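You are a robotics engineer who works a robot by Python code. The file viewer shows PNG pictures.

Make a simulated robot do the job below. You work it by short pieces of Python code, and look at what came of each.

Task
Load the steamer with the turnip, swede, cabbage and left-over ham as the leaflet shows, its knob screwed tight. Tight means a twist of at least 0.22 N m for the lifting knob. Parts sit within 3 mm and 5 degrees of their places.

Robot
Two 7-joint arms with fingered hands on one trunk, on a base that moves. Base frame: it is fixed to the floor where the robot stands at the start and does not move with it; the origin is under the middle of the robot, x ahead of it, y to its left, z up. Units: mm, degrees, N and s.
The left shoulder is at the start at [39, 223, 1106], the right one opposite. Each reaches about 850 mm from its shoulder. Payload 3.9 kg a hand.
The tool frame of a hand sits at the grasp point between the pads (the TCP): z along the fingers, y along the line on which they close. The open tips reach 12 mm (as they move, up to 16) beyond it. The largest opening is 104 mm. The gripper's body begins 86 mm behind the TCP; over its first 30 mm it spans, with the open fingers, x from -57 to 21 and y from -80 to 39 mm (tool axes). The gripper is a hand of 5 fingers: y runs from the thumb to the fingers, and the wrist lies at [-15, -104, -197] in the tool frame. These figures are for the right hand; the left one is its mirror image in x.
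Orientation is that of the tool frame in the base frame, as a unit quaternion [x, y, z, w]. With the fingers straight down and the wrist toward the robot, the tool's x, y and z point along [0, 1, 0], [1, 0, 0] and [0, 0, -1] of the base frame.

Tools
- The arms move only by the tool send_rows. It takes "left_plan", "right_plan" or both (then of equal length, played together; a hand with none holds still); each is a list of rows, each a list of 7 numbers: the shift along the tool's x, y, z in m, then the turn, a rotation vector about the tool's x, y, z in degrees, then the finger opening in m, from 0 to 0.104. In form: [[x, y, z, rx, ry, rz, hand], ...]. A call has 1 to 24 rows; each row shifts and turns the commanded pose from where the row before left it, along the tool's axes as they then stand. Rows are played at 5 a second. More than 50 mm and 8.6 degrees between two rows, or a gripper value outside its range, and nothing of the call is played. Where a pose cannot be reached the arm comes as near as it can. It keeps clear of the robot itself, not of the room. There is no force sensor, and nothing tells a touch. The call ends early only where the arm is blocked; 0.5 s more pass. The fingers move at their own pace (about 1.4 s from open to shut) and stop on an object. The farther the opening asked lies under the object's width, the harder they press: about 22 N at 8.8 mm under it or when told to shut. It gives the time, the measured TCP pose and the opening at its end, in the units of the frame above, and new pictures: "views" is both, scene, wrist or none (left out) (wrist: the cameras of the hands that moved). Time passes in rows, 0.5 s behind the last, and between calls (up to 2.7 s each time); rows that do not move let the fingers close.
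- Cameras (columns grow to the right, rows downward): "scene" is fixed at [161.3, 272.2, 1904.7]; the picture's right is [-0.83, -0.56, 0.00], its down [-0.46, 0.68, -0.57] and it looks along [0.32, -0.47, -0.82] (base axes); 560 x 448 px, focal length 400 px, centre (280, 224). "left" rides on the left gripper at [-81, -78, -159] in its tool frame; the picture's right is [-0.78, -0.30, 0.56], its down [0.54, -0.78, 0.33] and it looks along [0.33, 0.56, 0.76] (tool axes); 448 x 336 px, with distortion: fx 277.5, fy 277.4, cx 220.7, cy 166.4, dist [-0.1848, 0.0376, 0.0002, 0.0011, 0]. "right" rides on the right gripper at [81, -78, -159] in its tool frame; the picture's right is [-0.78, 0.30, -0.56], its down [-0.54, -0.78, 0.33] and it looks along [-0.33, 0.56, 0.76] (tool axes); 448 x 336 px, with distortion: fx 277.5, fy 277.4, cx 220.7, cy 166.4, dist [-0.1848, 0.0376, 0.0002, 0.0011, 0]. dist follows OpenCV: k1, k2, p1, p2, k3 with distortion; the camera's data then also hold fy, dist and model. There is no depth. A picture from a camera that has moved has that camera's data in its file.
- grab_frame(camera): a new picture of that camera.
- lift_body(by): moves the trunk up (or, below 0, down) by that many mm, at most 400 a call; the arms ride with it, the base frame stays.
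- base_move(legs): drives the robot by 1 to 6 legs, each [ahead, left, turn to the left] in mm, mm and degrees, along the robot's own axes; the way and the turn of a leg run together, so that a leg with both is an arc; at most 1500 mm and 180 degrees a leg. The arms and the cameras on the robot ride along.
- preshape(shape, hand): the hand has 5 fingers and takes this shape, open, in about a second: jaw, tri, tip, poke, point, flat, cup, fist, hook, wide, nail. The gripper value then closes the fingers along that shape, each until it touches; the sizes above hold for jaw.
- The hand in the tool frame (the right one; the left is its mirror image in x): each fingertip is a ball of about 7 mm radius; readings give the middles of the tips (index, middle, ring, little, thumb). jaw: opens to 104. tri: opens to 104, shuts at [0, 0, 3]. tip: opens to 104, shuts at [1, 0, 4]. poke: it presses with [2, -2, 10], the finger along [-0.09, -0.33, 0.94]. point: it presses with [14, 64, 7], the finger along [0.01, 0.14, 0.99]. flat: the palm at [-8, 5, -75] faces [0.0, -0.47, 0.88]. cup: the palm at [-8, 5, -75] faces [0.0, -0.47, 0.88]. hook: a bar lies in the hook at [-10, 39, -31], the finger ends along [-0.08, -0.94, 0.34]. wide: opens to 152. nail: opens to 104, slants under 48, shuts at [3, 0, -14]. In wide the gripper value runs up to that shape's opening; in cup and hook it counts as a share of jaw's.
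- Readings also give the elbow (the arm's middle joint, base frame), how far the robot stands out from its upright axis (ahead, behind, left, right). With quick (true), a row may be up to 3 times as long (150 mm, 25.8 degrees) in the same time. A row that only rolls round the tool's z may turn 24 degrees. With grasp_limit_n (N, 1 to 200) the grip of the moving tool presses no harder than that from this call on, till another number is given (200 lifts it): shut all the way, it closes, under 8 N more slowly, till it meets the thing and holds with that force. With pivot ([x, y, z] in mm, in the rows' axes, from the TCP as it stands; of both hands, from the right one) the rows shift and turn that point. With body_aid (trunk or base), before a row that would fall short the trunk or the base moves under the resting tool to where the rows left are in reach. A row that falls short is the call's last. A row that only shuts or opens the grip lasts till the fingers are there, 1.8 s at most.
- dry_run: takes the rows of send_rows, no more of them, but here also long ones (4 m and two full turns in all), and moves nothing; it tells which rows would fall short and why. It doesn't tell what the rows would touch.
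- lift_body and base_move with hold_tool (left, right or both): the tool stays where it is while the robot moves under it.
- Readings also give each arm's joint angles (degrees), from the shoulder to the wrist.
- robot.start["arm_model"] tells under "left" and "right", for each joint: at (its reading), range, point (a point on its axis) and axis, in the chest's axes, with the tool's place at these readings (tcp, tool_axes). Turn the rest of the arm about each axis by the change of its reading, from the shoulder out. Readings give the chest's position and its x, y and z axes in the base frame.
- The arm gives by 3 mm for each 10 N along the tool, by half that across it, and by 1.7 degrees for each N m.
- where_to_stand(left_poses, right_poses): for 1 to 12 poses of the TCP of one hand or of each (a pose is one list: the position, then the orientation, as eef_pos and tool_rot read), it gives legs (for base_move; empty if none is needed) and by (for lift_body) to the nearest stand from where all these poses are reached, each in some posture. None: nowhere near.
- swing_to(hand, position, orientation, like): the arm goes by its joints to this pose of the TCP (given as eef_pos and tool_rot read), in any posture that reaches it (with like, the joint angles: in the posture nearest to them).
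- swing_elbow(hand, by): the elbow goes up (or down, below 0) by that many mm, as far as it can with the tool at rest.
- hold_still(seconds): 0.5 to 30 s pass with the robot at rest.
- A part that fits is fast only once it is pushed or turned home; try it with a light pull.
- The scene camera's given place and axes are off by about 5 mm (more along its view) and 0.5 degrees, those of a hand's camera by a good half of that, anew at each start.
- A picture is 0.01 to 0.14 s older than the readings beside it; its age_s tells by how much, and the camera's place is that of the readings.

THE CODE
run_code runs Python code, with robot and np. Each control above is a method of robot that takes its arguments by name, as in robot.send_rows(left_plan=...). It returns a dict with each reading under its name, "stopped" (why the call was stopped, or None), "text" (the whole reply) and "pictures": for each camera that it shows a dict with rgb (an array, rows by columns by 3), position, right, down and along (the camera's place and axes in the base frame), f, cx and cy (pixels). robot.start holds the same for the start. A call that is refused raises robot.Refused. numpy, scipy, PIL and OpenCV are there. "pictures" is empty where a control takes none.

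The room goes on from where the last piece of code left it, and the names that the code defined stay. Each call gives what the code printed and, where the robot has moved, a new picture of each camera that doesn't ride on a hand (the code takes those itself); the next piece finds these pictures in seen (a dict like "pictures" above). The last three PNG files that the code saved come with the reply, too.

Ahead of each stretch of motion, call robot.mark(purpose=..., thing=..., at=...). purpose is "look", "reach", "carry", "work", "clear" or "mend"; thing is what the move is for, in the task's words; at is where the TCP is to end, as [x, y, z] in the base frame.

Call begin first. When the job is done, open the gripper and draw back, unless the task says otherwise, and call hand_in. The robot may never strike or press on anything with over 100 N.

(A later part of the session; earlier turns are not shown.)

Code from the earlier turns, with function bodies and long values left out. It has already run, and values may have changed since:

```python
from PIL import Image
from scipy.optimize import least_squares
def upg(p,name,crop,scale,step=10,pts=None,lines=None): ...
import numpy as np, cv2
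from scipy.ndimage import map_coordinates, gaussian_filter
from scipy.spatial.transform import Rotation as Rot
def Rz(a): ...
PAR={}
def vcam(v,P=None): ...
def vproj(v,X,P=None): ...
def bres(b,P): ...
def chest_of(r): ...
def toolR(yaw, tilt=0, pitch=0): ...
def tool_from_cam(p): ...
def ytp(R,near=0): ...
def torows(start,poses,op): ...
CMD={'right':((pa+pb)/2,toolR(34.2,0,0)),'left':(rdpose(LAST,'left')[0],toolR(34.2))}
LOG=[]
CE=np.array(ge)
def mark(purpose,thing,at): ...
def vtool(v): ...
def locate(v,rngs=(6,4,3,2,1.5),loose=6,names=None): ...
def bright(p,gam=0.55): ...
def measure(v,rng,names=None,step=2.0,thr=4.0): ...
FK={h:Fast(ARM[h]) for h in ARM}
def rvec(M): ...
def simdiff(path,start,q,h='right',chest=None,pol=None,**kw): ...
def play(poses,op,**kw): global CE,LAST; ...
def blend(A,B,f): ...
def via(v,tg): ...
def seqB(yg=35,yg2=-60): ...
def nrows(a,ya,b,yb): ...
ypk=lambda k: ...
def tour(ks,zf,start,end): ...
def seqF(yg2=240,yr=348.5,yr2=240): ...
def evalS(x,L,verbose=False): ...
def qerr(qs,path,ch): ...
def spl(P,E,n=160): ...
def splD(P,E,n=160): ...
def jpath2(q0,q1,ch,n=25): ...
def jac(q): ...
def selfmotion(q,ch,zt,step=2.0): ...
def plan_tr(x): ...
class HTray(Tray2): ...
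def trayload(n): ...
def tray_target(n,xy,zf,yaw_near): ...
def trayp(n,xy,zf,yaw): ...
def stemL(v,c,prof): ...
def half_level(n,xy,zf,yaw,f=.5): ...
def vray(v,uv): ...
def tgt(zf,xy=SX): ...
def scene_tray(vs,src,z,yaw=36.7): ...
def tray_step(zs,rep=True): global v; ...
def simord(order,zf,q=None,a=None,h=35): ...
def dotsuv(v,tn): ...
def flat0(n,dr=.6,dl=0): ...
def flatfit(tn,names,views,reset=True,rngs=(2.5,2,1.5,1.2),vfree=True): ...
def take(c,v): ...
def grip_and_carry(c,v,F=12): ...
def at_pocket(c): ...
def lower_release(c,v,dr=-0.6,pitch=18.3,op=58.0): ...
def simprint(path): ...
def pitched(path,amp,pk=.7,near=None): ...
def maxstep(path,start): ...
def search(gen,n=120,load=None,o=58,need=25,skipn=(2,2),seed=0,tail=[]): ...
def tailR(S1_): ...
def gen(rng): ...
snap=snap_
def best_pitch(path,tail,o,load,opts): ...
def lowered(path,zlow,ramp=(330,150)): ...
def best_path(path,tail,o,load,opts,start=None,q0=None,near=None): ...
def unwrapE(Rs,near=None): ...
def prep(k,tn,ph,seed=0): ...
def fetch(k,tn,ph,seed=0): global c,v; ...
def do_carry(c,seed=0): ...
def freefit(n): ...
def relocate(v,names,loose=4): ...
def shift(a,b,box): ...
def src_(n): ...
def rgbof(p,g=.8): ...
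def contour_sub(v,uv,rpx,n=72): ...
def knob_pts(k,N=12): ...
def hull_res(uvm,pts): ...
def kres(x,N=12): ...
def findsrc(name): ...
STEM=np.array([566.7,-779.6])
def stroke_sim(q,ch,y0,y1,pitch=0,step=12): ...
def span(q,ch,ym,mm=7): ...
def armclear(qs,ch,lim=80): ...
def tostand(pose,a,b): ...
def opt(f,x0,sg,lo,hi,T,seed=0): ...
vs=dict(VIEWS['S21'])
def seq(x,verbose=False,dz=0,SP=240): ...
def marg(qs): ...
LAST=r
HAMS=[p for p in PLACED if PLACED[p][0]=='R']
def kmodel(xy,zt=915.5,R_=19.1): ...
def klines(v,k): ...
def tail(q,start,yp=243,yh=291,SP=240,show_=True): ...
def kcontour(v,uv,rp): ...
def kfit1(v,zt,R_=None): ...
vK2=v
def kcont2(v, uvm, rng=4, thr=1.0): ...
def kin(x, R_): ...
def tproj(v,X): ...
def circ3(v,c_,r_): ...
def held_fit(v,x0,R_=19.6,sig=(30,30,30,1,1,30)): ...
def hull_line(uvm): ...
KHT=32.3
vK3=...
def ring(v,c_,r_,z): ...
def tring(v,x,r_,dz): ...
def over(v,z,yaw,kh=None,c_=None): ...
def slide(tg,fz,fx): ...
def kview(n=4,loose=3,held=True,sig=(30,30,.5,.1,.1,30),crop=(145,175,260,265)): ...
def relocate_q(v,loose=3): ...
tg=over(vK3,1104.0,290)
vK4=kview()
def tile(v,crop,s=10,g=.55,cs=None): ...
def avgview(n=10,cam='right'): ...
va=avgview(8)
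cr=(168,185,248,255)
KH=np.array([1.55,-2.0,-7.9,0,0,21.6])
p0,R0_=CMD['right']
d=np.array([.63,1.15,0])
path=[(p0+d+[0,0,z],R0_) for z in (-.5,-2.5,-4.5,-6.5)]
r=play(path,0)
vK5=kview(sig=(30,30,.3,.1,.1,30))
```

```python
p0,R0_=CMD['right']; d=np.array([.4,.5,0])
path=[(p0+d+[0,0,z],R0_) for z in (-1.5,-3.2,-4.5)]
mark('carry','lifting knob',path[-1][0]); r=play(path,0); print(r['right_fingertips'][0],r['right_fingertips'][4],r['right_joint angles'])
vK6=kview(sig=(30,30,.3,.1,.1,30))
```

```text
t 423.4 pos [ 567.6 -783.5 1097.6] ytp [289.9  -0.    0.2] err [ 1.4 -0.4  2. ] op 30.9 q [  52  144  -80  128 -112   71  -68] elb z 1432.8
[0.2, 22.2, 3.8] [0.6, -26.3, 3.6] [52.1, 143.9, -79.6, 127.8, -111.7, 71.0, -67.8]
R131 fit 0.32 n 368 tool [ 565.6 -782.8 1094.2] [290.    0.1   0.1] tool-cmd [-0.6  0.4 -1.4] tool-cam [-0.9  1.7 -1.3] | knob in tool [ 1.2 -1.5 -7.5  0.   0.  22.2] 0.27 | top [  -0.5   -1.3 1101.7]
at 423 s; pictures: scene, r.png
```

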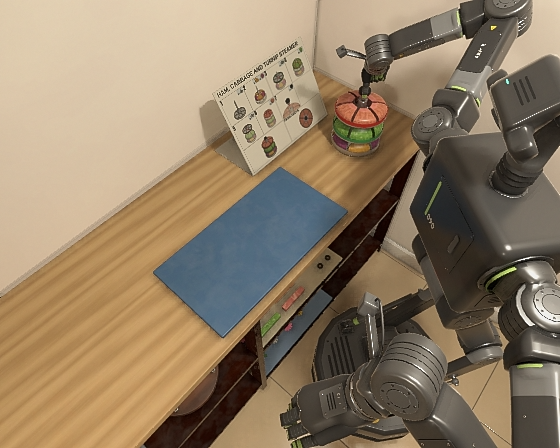

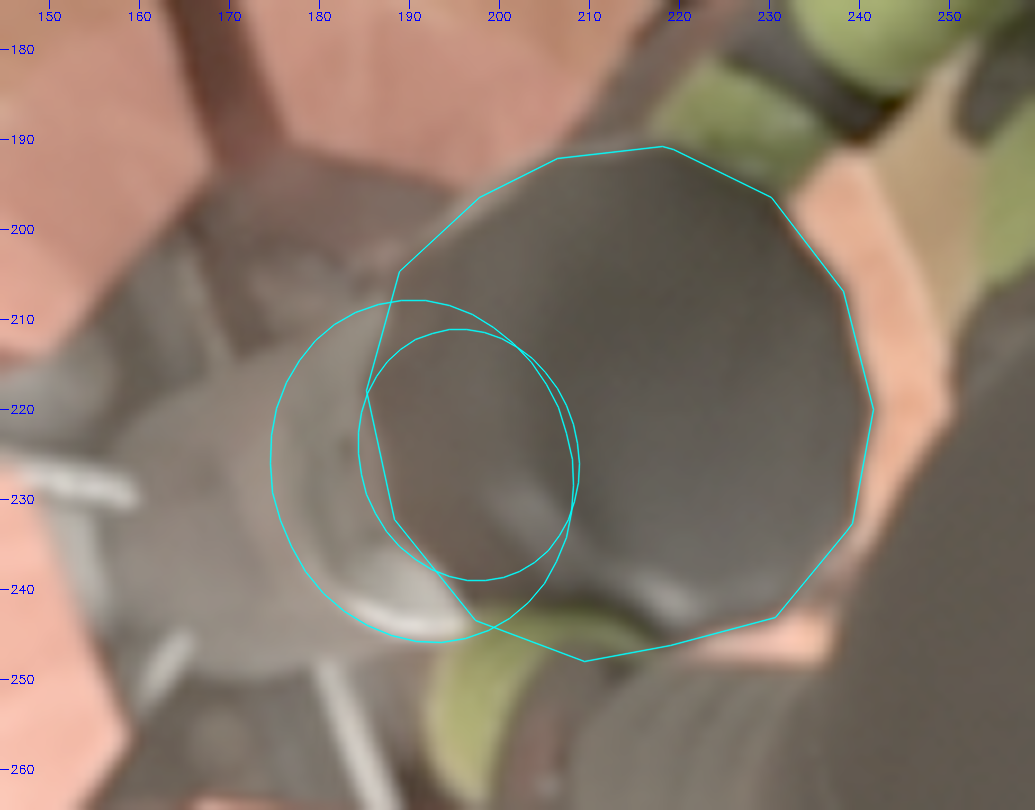

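```python
def fkq(r,ch=None):
    ch=ch or CHK; t,R_,_,_=FK['right'].fk(np.array(r['right_joint angles'],float)); return ch[1]@t+ch[0],ch[1]@R_
CHK=chest_of(LAST)
for c_,r_ in LOG[-4:]:
    f_=fkq(r_); print(r_['time'],(f_[0]-c_[0]).round(1),np.degrees(rvec(f_[1]@c_[1].T)).round(2),f_[0].round(1),r_['chest position'],r_['right_joint angles'])
Rc=CMD['right'][1]; print(ytp(Rc,290), ytp(vtool(vK6)[1],290))
piv=np.array([1.3,-1.8,0])
def turn(angles,dzs=None,piv=piv,shift=None):
    p0,R0_=CMD['right']; c_=p0+R0_@piv; out=[]
    for i,a_ in enumerate(angles):
        R_=R0_@Rot.from_euler('z',a_,degrees=True).as_matrix(); out.append((c_-R_@piv+R0_[:,2]*(0 if dzs is None else dzs[i])+(0 if shift is None else shift[i]),R_))
    return out
an=np.cumsum([4,7]+[8.5]*12); T1=turn(an); qs=simdiff(T1,CMD['right'],LAST['right_joint angles']); print(an[-1],qs[::3].round(),qerr(qs,T1,CHK))
an=np.arange(1,30)*8.3; T1=turn(an); qs=simdiff(T1,CMD['right'],LAST['right_joint angles']); print(an[-1],qs.min(0).round(),qs.max(0).round(),qerr(qs,T1,CHK),armclear(qs,CHK,120))
```

```text
420.1 [0.1 2.8 1.1] [-0.  -0.4 -0.1] [ 566.7 -779.1 1131.1] [84.7, -370.5, 1273.8] [50.7, 146.8, -73.8, 127.6, -106.5, 72.8, -71.3]
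421.3 [-0.3  2.1  1.4] [ 0.1 -0.1  0.1] [ 564.9 -782.7 1108. ] [84.9, -370.5, 1273.5] [52.2, 145.1, -78.2, 127.7, -110.0, 71.4, -69.6]
422.5 [-1.3  1.6  1.1] [ 0.  -0.1  0.1] [ 564.5 -782.1 1101.3] [84.9, -370.6, 1273.5] [52.2, 144.5, -79.3, 128.0, -111.2, 71.0, -68.4]
423.4 [0.1 1.1 2.9] [-0.1 -0.1  0. ] [ 566.2 -782.1 1098.5] [84.2, -370.5, 1273.5] [52.1, 143.9, -79.6, 127.8, -111.7, 71.0, -67.8]
[289.9  -0.2   0.4] [290.    0.2   0.1]
113.0 [[  52.  142.  -79.  127. -111.   73.  -64.]
 [  48.  135.  -74.  120. -100.   87.  -46.]
 [  46.  129.  -72.  111.  -88.   97.  -29.]
 [  45.  125.  -71.  100.  -75.  104.  -12.]
 [  45.  123.  -73.   89.  -63.  106.    4.]] 0.00041132609172839663
240.70000000000002 [  45.  122.  -97.   78. -109.   50.  -61.] [ 51. 145. -71. 126. -10. 106.  87.] 0.0006163380695077387 {'wall': (83, 25)}
at 423 s; pictures: none, as the robot has not moved
```

```python
piv=np.array([1.6,-2.0,0]); TURN=[0.]
def stview():
    ps=[robot.grab_frame(camera='scene')['pictures']['scene']['rgb'].astype(np.float32) for i in range(6)]; return np.mean(ps,0)
SREF=stview()
def steamer_motion(im,ref=None):
    # rotation/shift of the steamer's front faces between two scene pictures
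    ref=SREF if ref is None else ref; a=np.radians(np.arange(40,190,1.5)); pts=[]
    for r_,z in [(r_,z) for z in np.r_[np.arange(893,925,3),np.arange(965,995,3)] for r_ in (80,)]+[(r_,1040) for r_ in range(55,82,3)]: pts.append(np.c_[r_*np.cos(a),r_*np.sin(a),a*0+z])
    X=np.vstack(pts); f=lambda I:[gaussian_filter(np.log(I[...,c_]+10),.7)-gaussian_filter(np.log(I[...,c_]+10),3) for c_ in range(3)]
    A,B=f(ref),f(im); sm=lambda F,uv:np.concatenate([map_coordinates(g,[uv[:,1],uv[:,0]],order=1) for g in F]); a0=sm(A,vproj(vs,X+np.r_[STEM,0]))
    res=lambda x:sm(B,vproj(vs,X@Rz(x[2]).T+np.r_[STEM+x[:2],0]))-a0
    th=min(np.arange(-28,29,2.),key=lambda t:np.abs(res(np.array([0,0,t]))).sum()); o=least_squares(res,[0.01,0.01,th+.01],loss='soft_l1',f_scale=.03,diff_step=None,x_scale=1,jac=lambda x:np.array([(res(x+d)-res(x-d))/.4 for d in np.eye(3)*.2]).T); return o.x.round(2)
def status(view=True,**kw):
    f_=fkq(LAST,chest_of(LAST)); c_=CMD['right']; print('turned %.0f'%TURN[0],'fk-cmd',(f_[0]-c_[0]).round(1),np.degrees(rvec(f_[1]@c_[1].T)).round(2),'tips',LAST['right_fingertips'][0],LAST['right_fingertips'][4],'steamer dx,dy,rot',steamer_motion(stview()))
    if view: return kview(sig=(30,30,.5,.1,.1,30),**kw)
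an=np.cumsum([5,8,8,7]); T1=turn(an,an*.004)
mark('work','lifting knob',T1[-1][0]); r=play(T1,0,grasp_limit_n=5); TURN[0]+=an[-1]; vK7=status()
```

```text
t 424.8 pos [ 567.4 -783.5 1096.5] ytp [262.1  -0.2   0. ] err [ 2.2 -0.9  1. ] op 33.9 q [  48  136  -74  121 -100   87  -45] elb z 1424.8
turned 28 fk-cmd [-2.4  0.9  1.6] [-0.4 -0.2  0.1] tips [0.1, 23.0, 4.0] [0.6, -26.3, 3.6] steamer dx,dy,rot [ 0.1 -0.1  0.1]
R132 fit 0.34 n 285 tool [ 563.7 -781.6 1093.8] [262.4   0.1  -0.1] tool-cmd [-1.5  1.  -1.7] tool-cam [-1.1  1.8 -3.7] | knob in tool [ 1.7 -1.4 -8.4  0.   0.  22.3] 0.24 | top [  -1.    -0.8 1102.2]
at 425 s; pictures: scene, r.png
```

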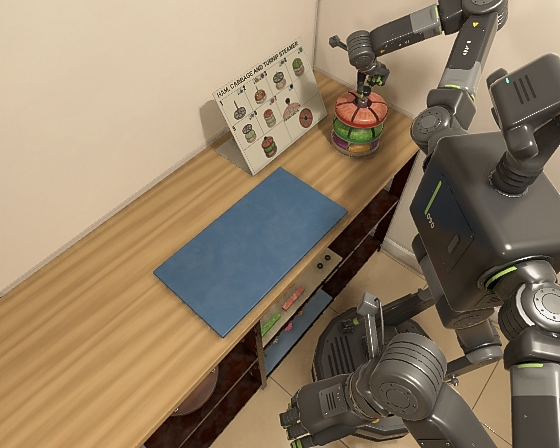

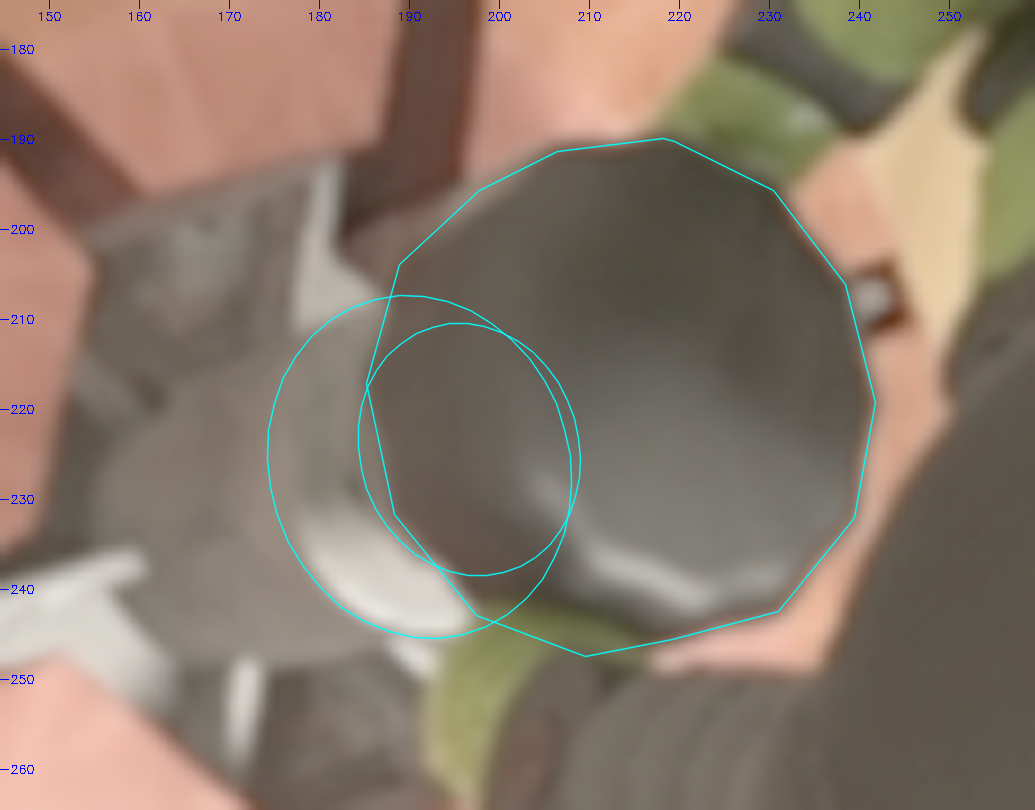

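```python
an=np.cumsum([5,8]+[8.5]*10+[7]); T1=turn(an,an*.004)
mark('work','lifting knob',T1[-1][0]); r=play(T1,0); TURN[0]+=an[-1]; vK8=status()
```

```text
t 427.8 pos [ 567.  -779.  1095.2] ytp [157.    0.7   0. ] err [1.4 0.1 0.1] op 32.7 q [ 37 124 -76  82 -43 100  18] elb z 1412.7
turned 133 fk-cmd [-0.6  1.1  2.3] [-0.1 -0.2  0. ] tips [-0.3, 22.0, 4.1] [-1.0, -27.7, 3.1] steamer dx,dy,rot [ 0.3 -0.2  0.2]
R133 fit 0.37 n 317 tool [ 564.8 -778.3 1092.1] [157.7   0.6  -0.9] tool-cmd [-0.8  0.8 -3.1] tool-cam [ 0.6  0.9 -3.4] | knob in tool [ 1.2 -2.2 -8.2 -0.  -0.  25. ] 0.15 | top [  -0.1   -0.7 1100.2]
at 428 s; pictures: scene, r.png
```

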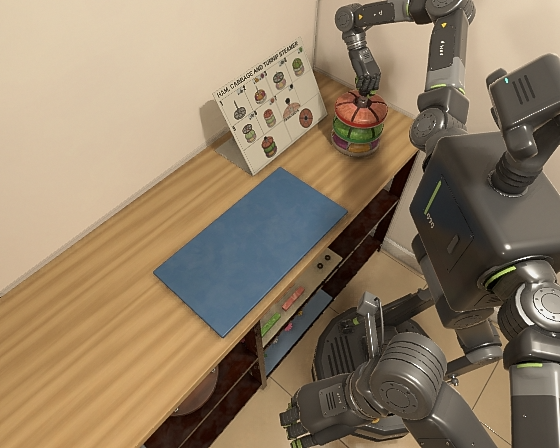

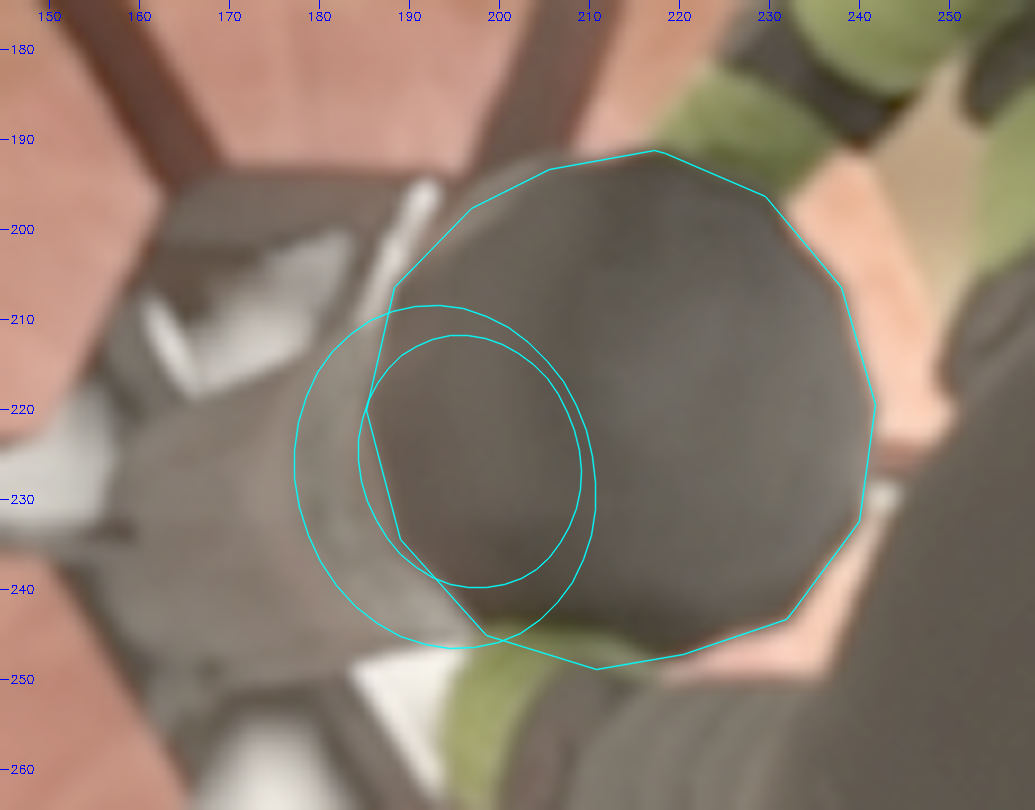

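```python
piv=np.array([1.4,-2.1,0]); an=np.cumsum([5,8]+[8.5]*10+[7]); T1=turn(an,an*.004)
qs=simdiff(T1,CMD['right'],LAST['right_joint angles']); print(qs[-1].round(),qerr(qs,T1,chest_of(LAST)),armclear(qs,chest_of(LAST),120))
mark('work','lifting knob',T1[-1][0]); r=play(T1,0); TURN[0]+=an[-1]; vK9=status()
```

```text
[ 41. 144. -98.  97.   0.  51.  77.] 0.0005507583307270154 {'wall': (83, 9)}
t 430.7 pos [ 571.1 -780.5 1095.9] ytp [51.8  0.  -0.6] err [ 2.2 -0.1  1.2] op 32.2 q [ 41 144 -98  98   0  51  77] elb z 1462.9
turned 238 fk-cmd [0.7 0.8 2.8] [-0.1 -0.4 -0. ] tips [-0.3, 22.0, 4.1] [-0.7, -28.0, 3.4] steamer dx,dy,rot [ 0.1 -0.1  0.1]
R134 fit 0.32 n 410 tool [ 568.8 -779.1 1093.1] [52.4  0.1 -0.7] tool-cmd [-0.2  1.3 -1.6] tool-cam [-1.3  1.2 -2.4] | knob in tool [ 0.9 -2.6 -8.5  0.   0.  25.8] 0.19 | top [  -0.4   -1.  1101.6]
at 431 s; pictures: scene, r.png
```

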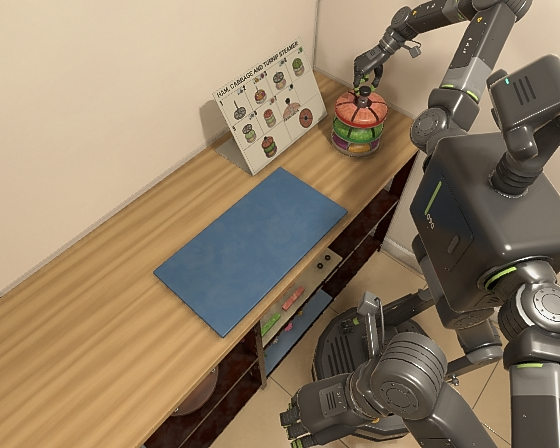

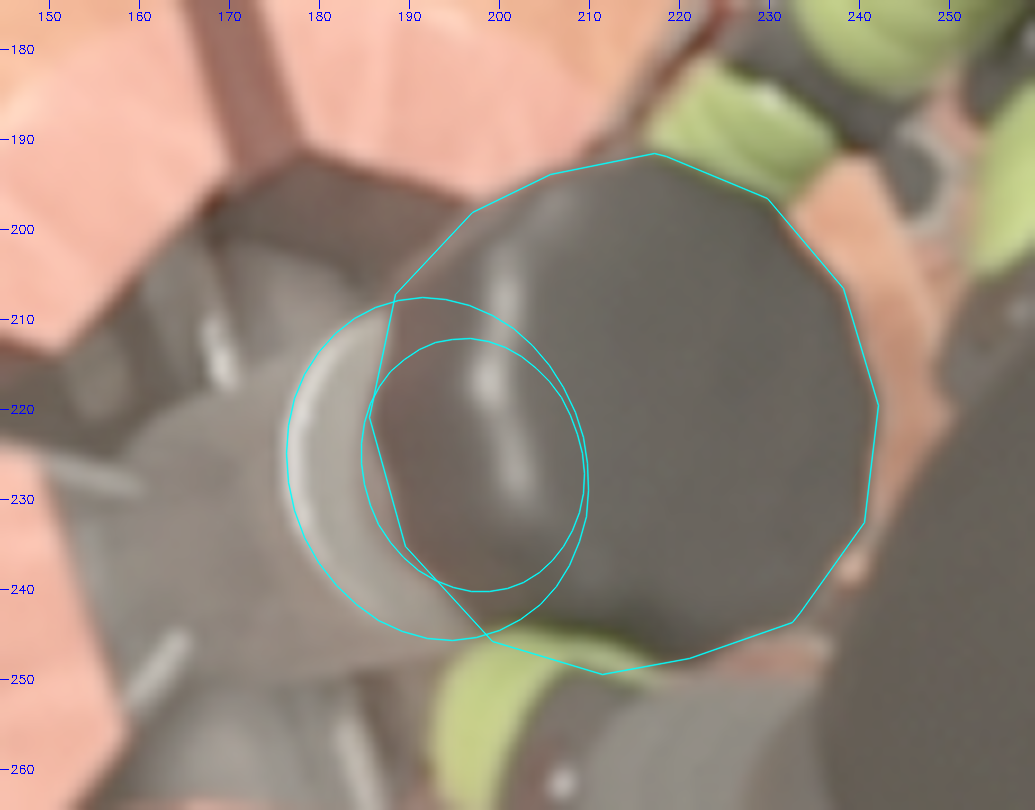

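```python
def rolls(start,angs):
    return [(start[0].copy(),start[1]@Rot.from_euler('z',a_,degrees=True).as_matrix()) for a_ in angs]
def rows_of(poses,ops):
    rows=torows(CMD['right'],poses,ops)
    return [[0. if (abs(x)<1e-8 and j<6) else x for j,x in enumerate(r_)] for r_ in rows]
_torows0=torows
def torows(start,poses,op): return [[0. if (abs(x)<1e-8 and j<6) else x for j,x in enumerate(r_)] for r_ in _torows0(start,poses,op)]
def prof_steps(total,vmax,ramp=(.35,.7),down=(.7,.35)):
    n=int(np.ceil(total/vmax-sum(ramp)-sum(down))); w=np.r_[ramp,np.ones(n),down]; return np.cumsum(w/w.sum()*total)
p0,R0_=CMD['right']; s1=(p0+R0_@[.8,-1.8,-5.0],R0_@Rot.from_euler('z',-6,degrees=True).as_matrix())
back=[CMD['right'],s1]+rolls(s1,-prof_steps(232,20,ramp=(.65,)))
qs=simdiff(back,CMD['right'],LAST['right_joint angles']); print(len(back),qs[-1].round(),qs.max(0).round(),qerr(qs,back,chest_of(LAST)),armclear(qs,chest_of(LAST),120))
mark('work','lifting knob',back[-1][0]); r=play(back,56); vK10=status()
```

```text
15 [  47.  145.  -78.  128. -110.   67.  -66.] [ 47. 145. -68. 128.   0. 102.  77.] 0.008272416694277519 {'wall': (81, 2)}
t 435.2 pos [ 567.8 -779.8 1099.8] ytp [290.   -0.4   0.5] err [0.6 1.6 0.1] op 57.2 q [  46  145  -78  128 -109   67  -66] elb z 1452.1
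turned 238 fk-cmd [-0.7  1.5  3. ] [ 0.1 -0.2  0.2] tips [-0.1, 35.4, 3.7] [1.0, -36.3, 3.3] steamer dx,dy,rot [ 0.  -0.   0.1]
R135 fit 0.33 n 356 tool [ 566.4 -779.1 1097.4] [290.2  -0.1   0.3] tool-cmd [-0.8  2.2 -2.3] tool-cam [-1.7  2.1 -1.9] | knob in tool [-1.   1.8 -3.3  0.   0.  27.5] 0.19 | top [  -0.6   -1.6 1100.6]
at 435 s; pictures: scene, r.png
```

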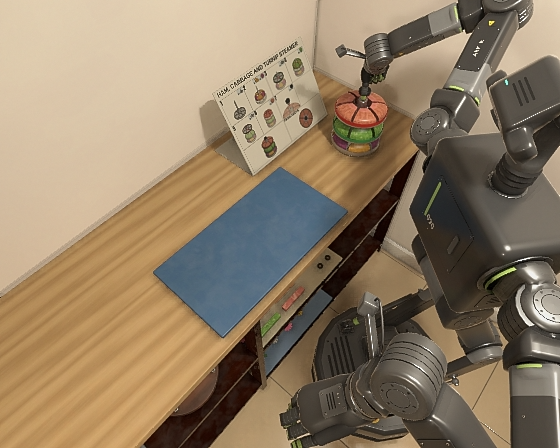

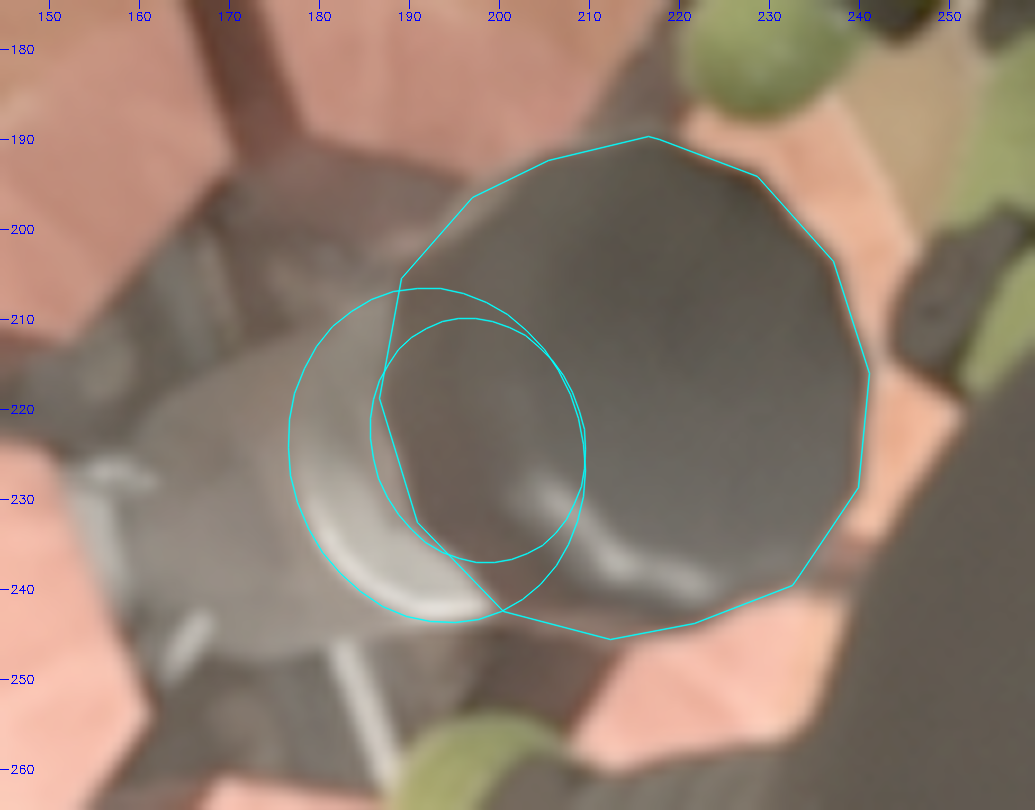

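```python
KH=np.array([0,0,-4.2,0,0,27.5]); KLOG=[]
def kz(v,ax=STEM+[-.5,-1.2]):
    T=vtool(v); K=T[0]+T[1]@v['kx'][:3]; o=vcam(v)[1]; d=K-o; t=((ax-o[:2])@d[:2])/(d[:2]@d[:2]); return (o+t*d)[2]
print([round(kz(v_),1) for v_ in (vK5,vK6,vK7,vK8,vK9,vK10)])
def stroke(total,F=5,vmax=13,press=1.0):
    p0,R0_=CMD['right']; s1=(p0+R0_@[0,0,press],R0_@Rot.from_euler('z',4,degrees=True).as_matrix())
    fw=[CMD['right'],s1]+rolls(s1,prof_steps(total-4,vmax,ramp=(.65,),down=(.55,)))
    qs=simdiff(fw,CMD['right'],LAST['right_joint angles']); e=qerr(qs,fw,chest_of(LAST)); print(len(fw),'rows; q max',qs.max(0).round(),'err %.2f'%e,armclear(qs,chest_of(LAST),100))
    assert e<1 and len(fw)<=24
    mark('work','lifting knob',fw[-1][0]); r=play(fw,0,grasp_limit_n=F); TURN[0]+=total
    v=status(); print('top z %.1f'%kz(v)); KLOG.append(v); return v
def goback(total,up=0.,op=56):
    p0,R0_=CMD['right']; s1=(p0+R0_@[0,0,-up],R0_@Rot.from_euler('z',-6,degrees=True).as_matrix())
    back=[CMD['right'],s1]+rolls(s1,-prof_steps(total-6,20,ramp=(.65,)))
    qs=simdiff(back,CMD['right'],LAST['right_joint angles']); e=qerr(qs,back,chest_of(LAST)); print(len(back),'rows; q max',qs.max(0).round(),'err %.2f'%e,armclear(qs,chest_of(LAST),100))
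    assert e<1
    mark('work','lifting knob',back[-1][0]); r=play(back,op); v=status(); print('top z %.1f'%kz(v)); KLOG.append(v); return v
v=stroke(250)
```

```text
[np.float64(1104.6), np.float64(1101.8), np.float64(1102.5), np.float64(1100.6), np.float64(1101.8), np.float64(1101.2)]
22 rows; q max [ 46. 146. -68. 128.  13. 102.  81.] err 0.02 {'wall': (81, 18)}
t 441.3 pos [ 569.5 -782.3 1099.9] ytp [39.4  0.  -0.3] err [ 2.3 -1.   1.2] op 33.3 q [  33  147 -100  103   14   43   76] elb z 1494.7
turned 488 fk-cmd [0.1 1.1 2.3] [-0.2 -0.1 -0.5] tips [0.1, 24.1, 3.8] [-0.7, -25.0, 3.7] steamer dx,dy,rot [ 0.2 -0.1  0.1]
R136 fit 0.32 n 402 tool [ 566.6 -780.4 1096.5] [39.4 -0.1 -0.5] tool-cmd [-0.6  1.  -2.2] tool-cam [-1.7  1.1 -3.5] | knob in tool [-0.  -0.4 -4.3  0.   0.  35.7] 0.10 | top [  -0.4   -1.1 1100.8]
top z 1100.8
at 441 s; pictures: scene, r.png
```

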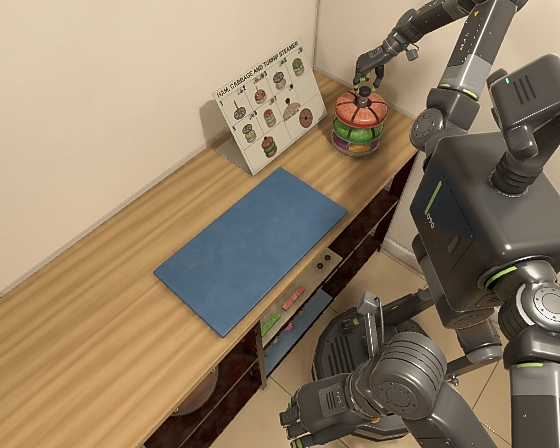

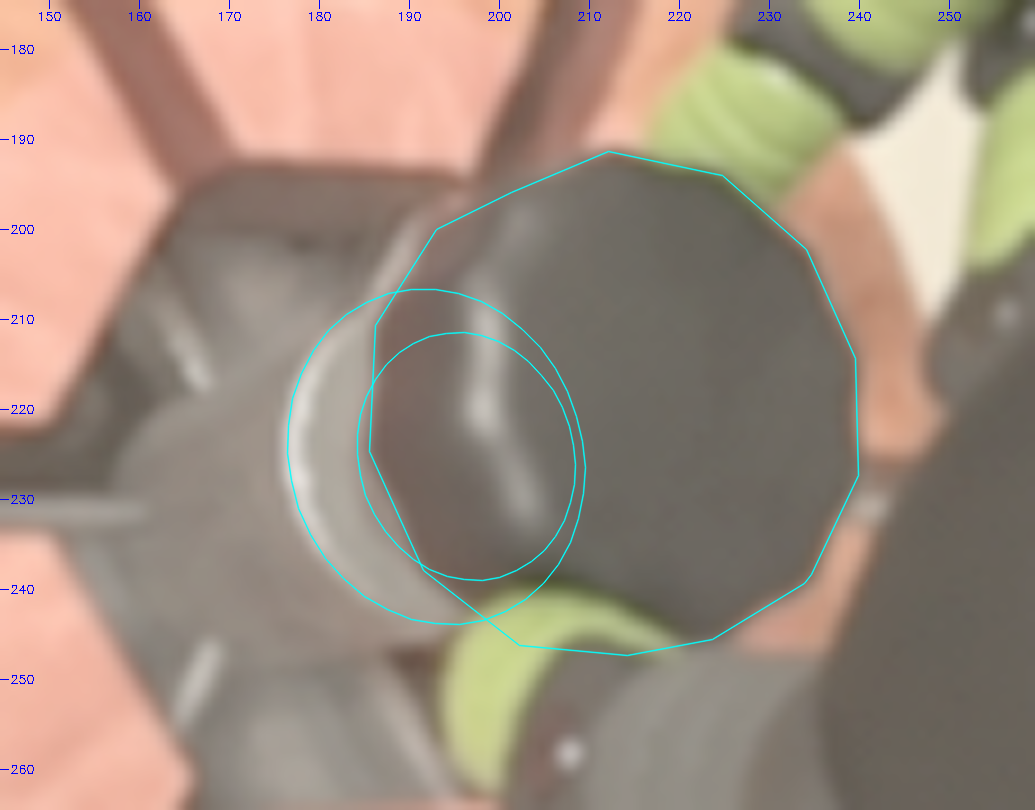

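```python
v=goback(250,up=0.3)
Image.fromarray(np.hstack([tile(vK10,(165,185,250,255),8,cs=(50,220)),tile(v,(165,185,250,255),8,cs=(50,220))])).save('k.png')
```

```text
16 rows; q max [ 40. 146. -67. 128.  14.  98.  75.] err 0.01 {'wall': (81, 3)}
t 446.0 pos [ 567.9 -780.3 1100.5] ytp [290.3  -0.4   0.5] err [0.7 1.  1.5] op 56.5 q [  40  146  -78  128 -108   60  -64] elb z 1478.2
turned 488 fk-cmd [-0.3  3.5  3.1] [ 0.2 -0.2  0.4] tips [-0.5, 35.6, 3.9] [-0.1, -36.5, 3.3] steamer dx,dy,rot [ 0.1 -0.   0.1]
R137 fit 0.30 n 362 tool [ 566.2 -779.  1097. ] [290.4  -0.2   0.3] tool-cmd [-1.   2.3 -2. ] tool-cam [-0.2  1.4 -1.8] | knob in tool [-0.9  1.8 -2.9  0.   0.  24.3] 0.18 | top [  -0.7   -1.4 1100. ]
top z 1100.4
at 446 s; pictures: scene, r.png, k.png
```

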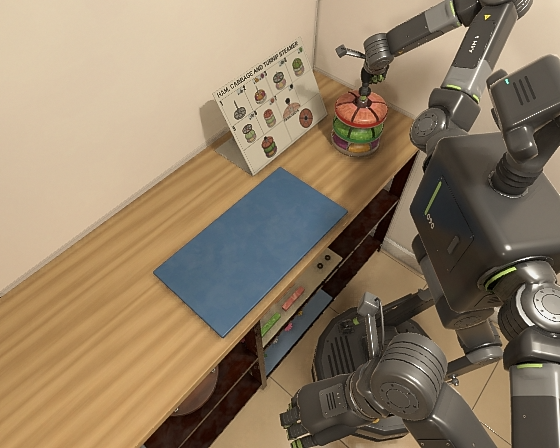

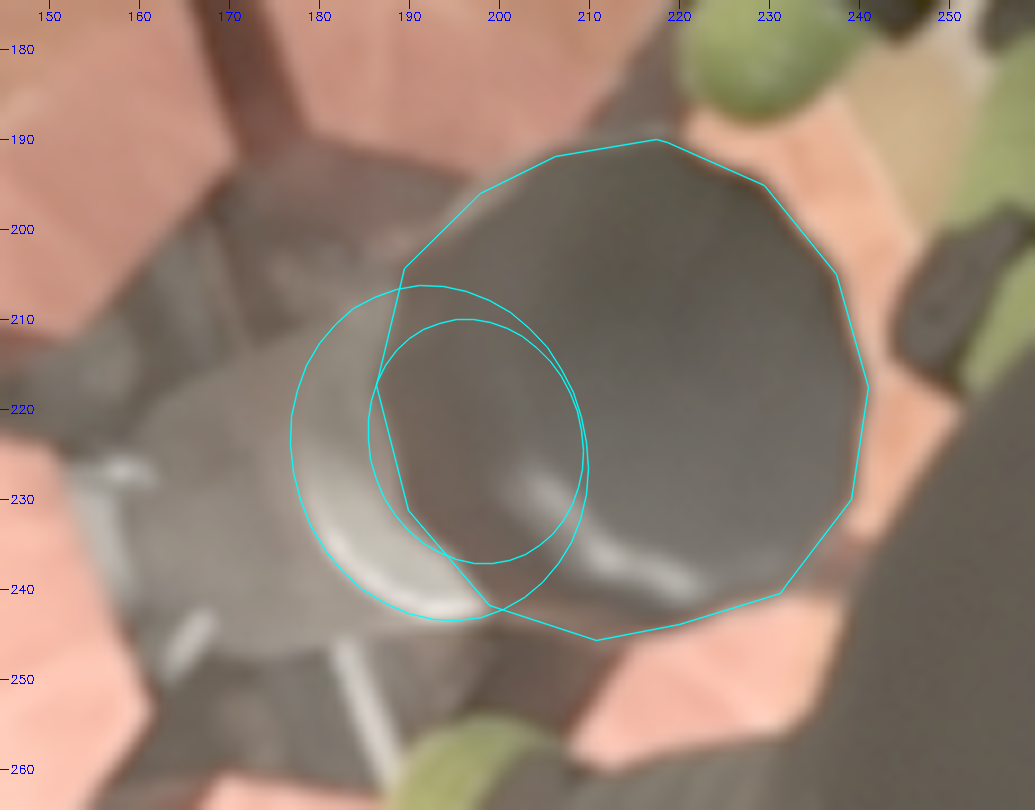

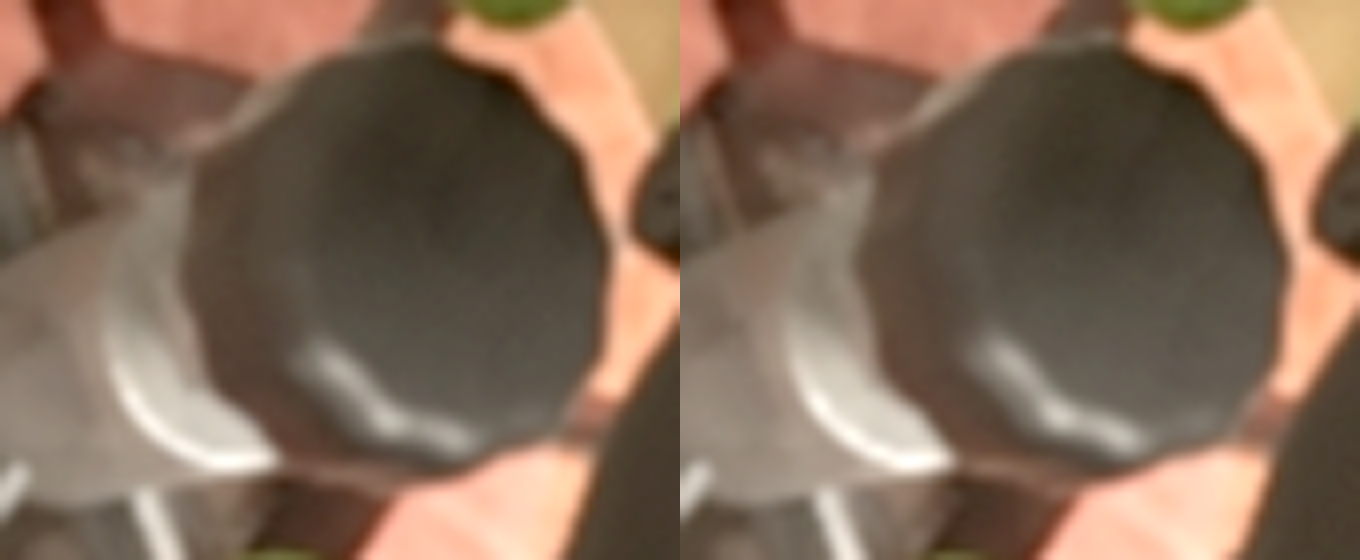

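```python
KH[5]=26; v=stroke(236,press=.9)
```

```text
21 rows; q max [ 39. 146. -67. 128.   8.  98.  69.] err 0.00 {'wall': (81, 18)}
t 452.0 pos [ 569.2 -780.7 1097.6] ytp [53.9 -0.1 -0.3] err [ 2.   0.6 -0.5] op 34.8 q [ 34 143 -98  97   8  54  69] elb z 1477.9
turned 724 fk-cmd [0.3 1.1 2. ] [-0.1 -0.1  0.1] tips [0.1, 24.1, 2.5] [0.4, -24.8, 3.6] steamer dx,dy,rot [ 0.2 -0.1  0.1]
R138 fit 0.33 n 388 tool [ 566.5 -780.  1096.2] [53.9 -0.1 -0.6] tool-cmd [-0.7  1.3 -1.9] tool-cam [-2.7  1.2 -2. ] | knob in tool [-0.4 -0.4 -3.5  0.   0.  27.9] 0.16 | top [  -0.2   -1.  1099.6]
top z 1100.1
at 452 s; pictures: scene, r.png
```

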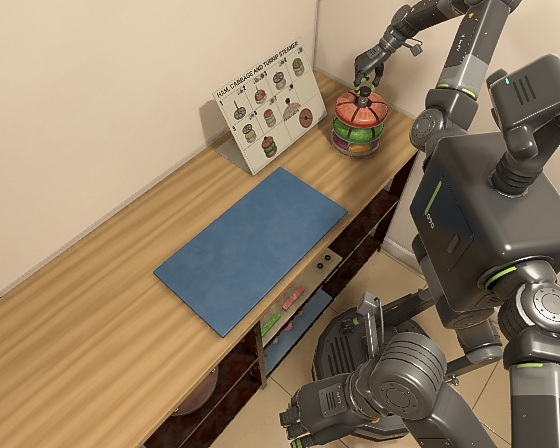

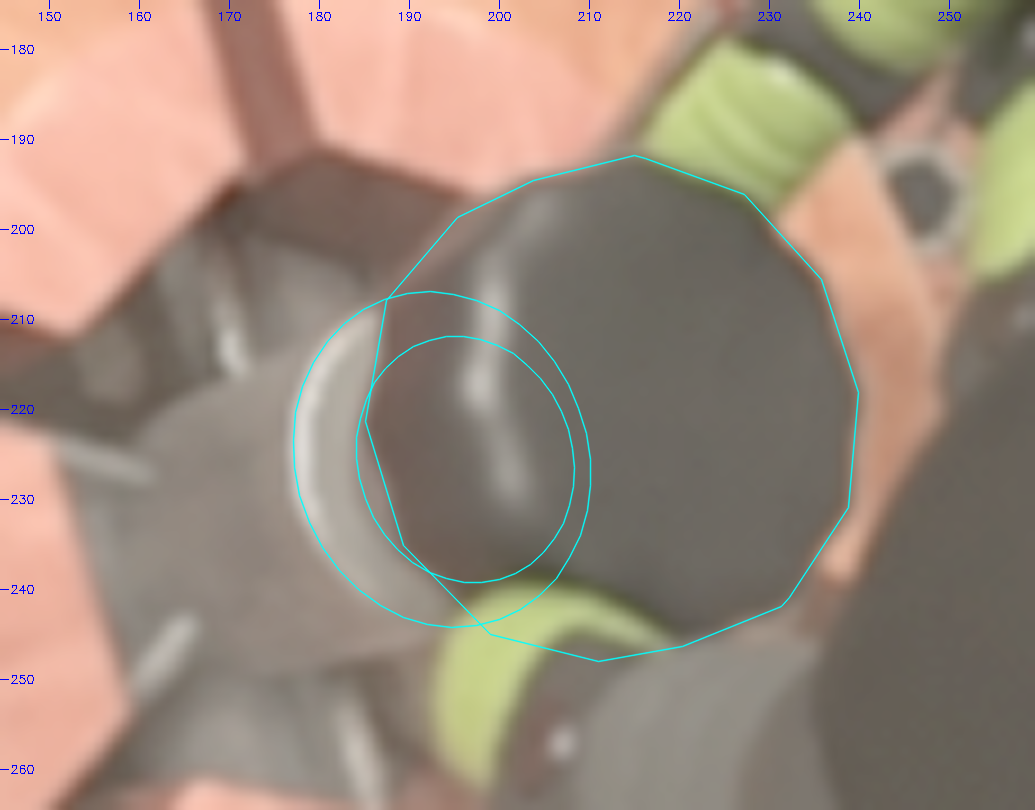

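```python
def cycle(total=236,F=5,up=.2,press=1.0):
    v0=goback(total,up=up); KH[5]=v0['kx'][5]; v1=stroke(total,F,press=press)
    lag=(v1['kx'][5]-v0['kx'][5]+8)%30-8; print('>>> lag %.1f  z at 290: %.1f  z at end: %.1f'%(lag,kz(v0),kz(v1))); return v0,v1
v0,v1=cycle()
```

```text
15 rows; q max [ 40. 146. -67. 128.   9.  98.  69.] err 0.01 {'wall': (81, 2)}
t 456.6 pos [ 569.2 -779.1 1099.1] ytp [290.3  -0.3   0.4] err [2.  2.2 0.8] op 55.3 q [  40  146  -78  128 -109   61  -64] elb z 1477.4
turned 724 fk-cmd [0.9 3.9 2.9] [-0.1 -0.2  0.3] tips [-0.1, 35.4, 3.8] [0.1, -35.9, 3.0] steamer dx,dy,rot [ 0.1 -0.1  0.1]
R139 fit 0.33 n 352 tool [ 566.8 -778.7 1096.7] [290.4  -0.1   0.1] tool-cmd [-0.4  2.6 -1.6] tool-cam [-2.5  1.9 -2.5] | knob in tool [-1.5  1.9 -2.5  0.   0.  30.4] 0.18 | top [  -0.6   -1.4 1099.1]
top z 1099.5
21 rows; q max [ 40. 146. -67. 128.   7.  98.  70.] err 0.00 {'wall': (81, 18)}
t 462.5 pos [ 569.5 -783.1 1097.5] ytp [53.5 -0.3 -0.6] err [ 2.3 -1.8  0.2] op 34.9 q [ 35 143 -98  96   8  54  70] elb z 1479.1
turned 960 fk-cmd [ 1.  -1.4  4.3] [ 0.2 -0.1 -0.3] tips [0.2, 25.7, 4.1] [0.4, -23.5, 3.6] steamer dx,dy,rot [ 0.2 -0.1  0.2]
R140 fit 0.37 n 391 tool [ 567.7 -782.  1095.4] [53.9 -0.1 -0.8] tool-cmd [ 0.5 -0.6 -1.9] tool-cam [-2.3  1.6 -2.6] | knob in tool [ 1.8  0.4 -3.5  0.   0.  44.5] 0.15 | top [  -0.2   -1.1 1098.9]
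top z 1099.3
>>> lag 14.0  z at 290: 1099.5  z at end: 1099.3
at 462 s; pictures: scene, r.png
```

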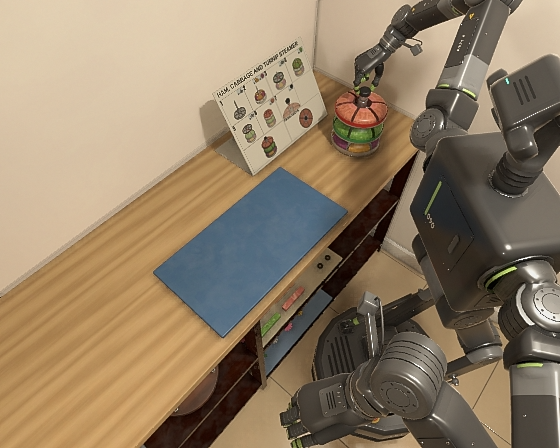

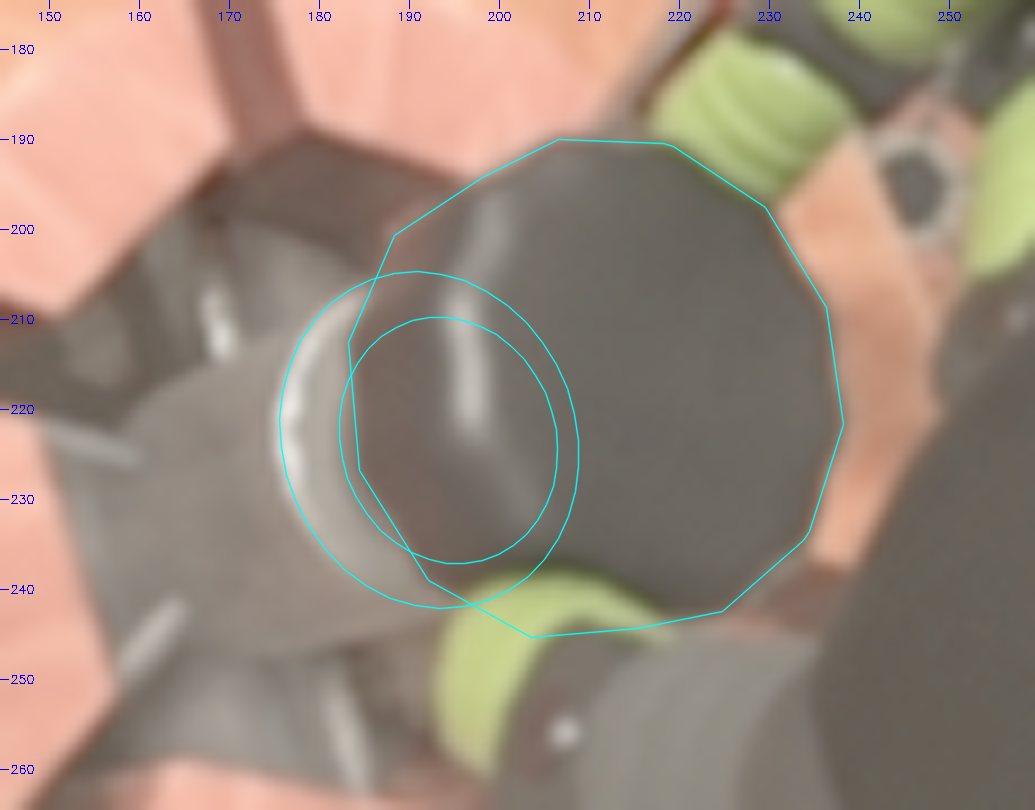

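```python
v0=goback(130,up=0.0); KH[5]=v0['kx'][5]
def wphase(v): # lobe angle in the room, clockwise positive, mod 30
    return (-(ytp(vtool(v)[1],180)[0])-v['kx'][5])%30
print([round(wphase(v_),1) for v_ in KLOG])
```

```text
10 rows; q max [ 36. 143. -69.  97.   8.  98.  69.] err 0.00 {'wall': (81, 2)}
t 465.9 pos [ 568.2 -781.1 1098.9] ytp [184.3   0.6   0.2] err [1.  0.2 1.6] op 56.2 q [ 29 126 -70  89 -54  98  -1] elb z 1432.3
turned 960 fk-cmd [-0.8  2.5  3. ] [ 0.2 -0.2  0.4] tips [-0.7, 34.1, 4.7] [0.8, -36.2, 2.6] steamer dx,dy,rot [ 0.6 -0.2  0.3]
R141 fit 0.43 n 329 tool [ 565.7 -780.3 1094.3] [183.7   1.2   0.1] tool-cmd [-1.5  1.  -3. ] tool-cam [-0.  -0.8 -2.4] | knob in tool [ 0.4  0.1 -3.5  0.   0.  33. ] 0.17 | top [  -1.1   -1.2 1097.8]
top z 1098.5
[np.float64(14.8), np.float64(15.4), np.float64(8.2), np.float64(9.2), np.float64(21.7), np.float64(23.3)]
at 466 s; pictures: scene, r.png
```

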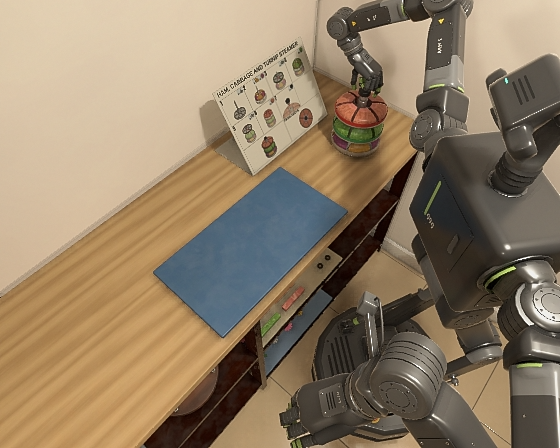

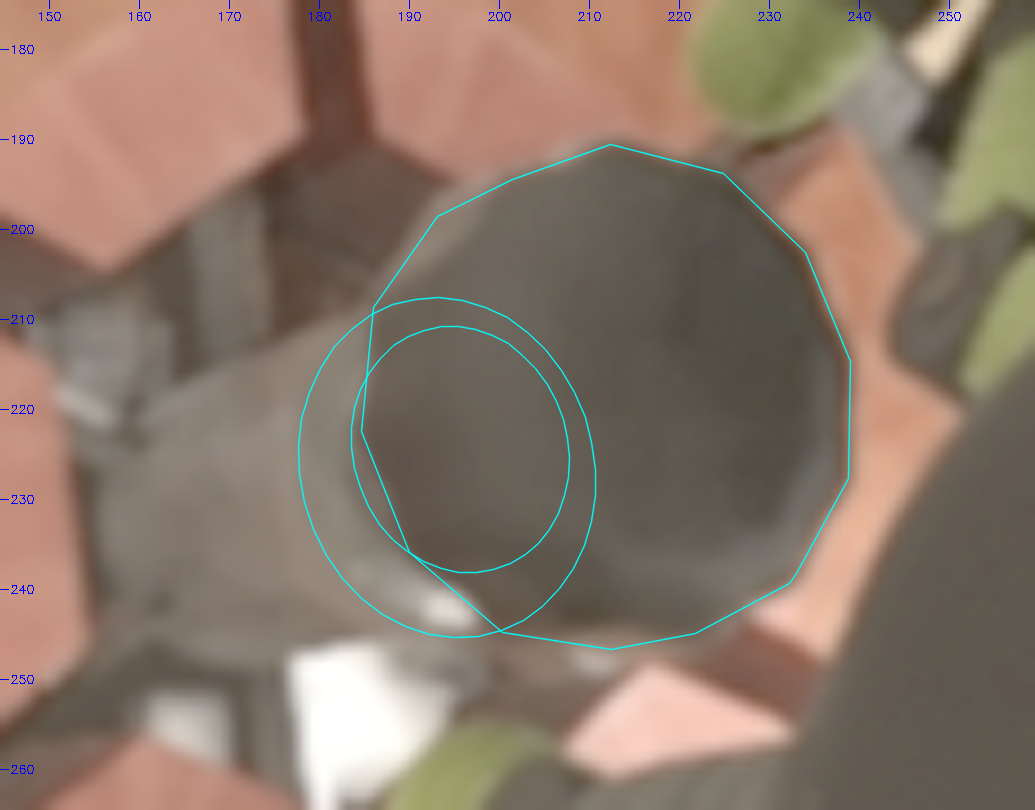

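```python
def twist(steps,F,press=0.,close=False):
    an=np.cumsum(steps); T1=turn(an,press*np.minimum(1,(np.arange(len(an))+1)/1.5),piv=np.zeros(3)); T1=([CMD['right']] if close else [])+T1
    mark('work','lifting knob',T1[-1][0]); r=play(T1,0,grasp_limit_n=F); TURN[0]+=an[-1]; v=status(); KH[5]=v['kx'][5]; KLOG.append(v)
    print('knob angle in room %.1f'%wphase(v),'top z %.1f'%kz(v),'q',r['right_joint angles'],'cam yaw-cmd %.2f'%(ytp(tool_from_cam(v['p'])[1],CE[0])[0]-CE[0]),'reg yaw-cmd %.2f'%(ytp(vtool(v)[1],CE[0])[0]-CE[0])); return v
v=KLOG[-1]; print('cam yaw-cmd %.2f'%(ytp(tool_from_cam(v['p'])[1],CE[0])[0]-CE[0]),'reg yaw-cmd %.2f'%(ytp(vtool(v)[1],CE[0])[0]-CE[0]))
v=twist([4,6,6],14,press=2.0,close=True)
```

```text
cam yaw-cmd 0.35 reg yaw-cmd -0.16
t 468.0 pos [ 568.2 -780.7 1096.7] ytp [168.1   0.5   0.1] err [1.  0.6 1.4] op 32.2 q [ 29 125 -72  84 -45  98   8] elb z 1430.0
turned 976 fk-cmd [-0.6  2.6  4.1] [-0.1 -0.2  0.1] tips [-0.2, 23.2, 3.6] [-0.4, -23.8, 2.6] steamer dx,dy,rot [ 0.8 -0.2  0.5]
R142 fit 0.37 n 357 tool [ 566.1 -779.6 1093. ] [167.8   0.8  -0.3] tool-cmd [-1.1  1.7 -2.3] tool-cam [-0.5 -1.2 -4.4] | knob in tool [ 0.8 -0.1 -4.6  0.   0.  35.1] 0.19 | top [  -0.7   -0.8 1097.6]
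knob angle in room 7.1 top z 1098.3 q [29.4, 125.0, -72.5, 83.8, -44.8, 98.0, 8.3] cam yaw-cmd -0.02 reg yaw-cmd -0.09
at 468 s; pictures: scene, r.png
```

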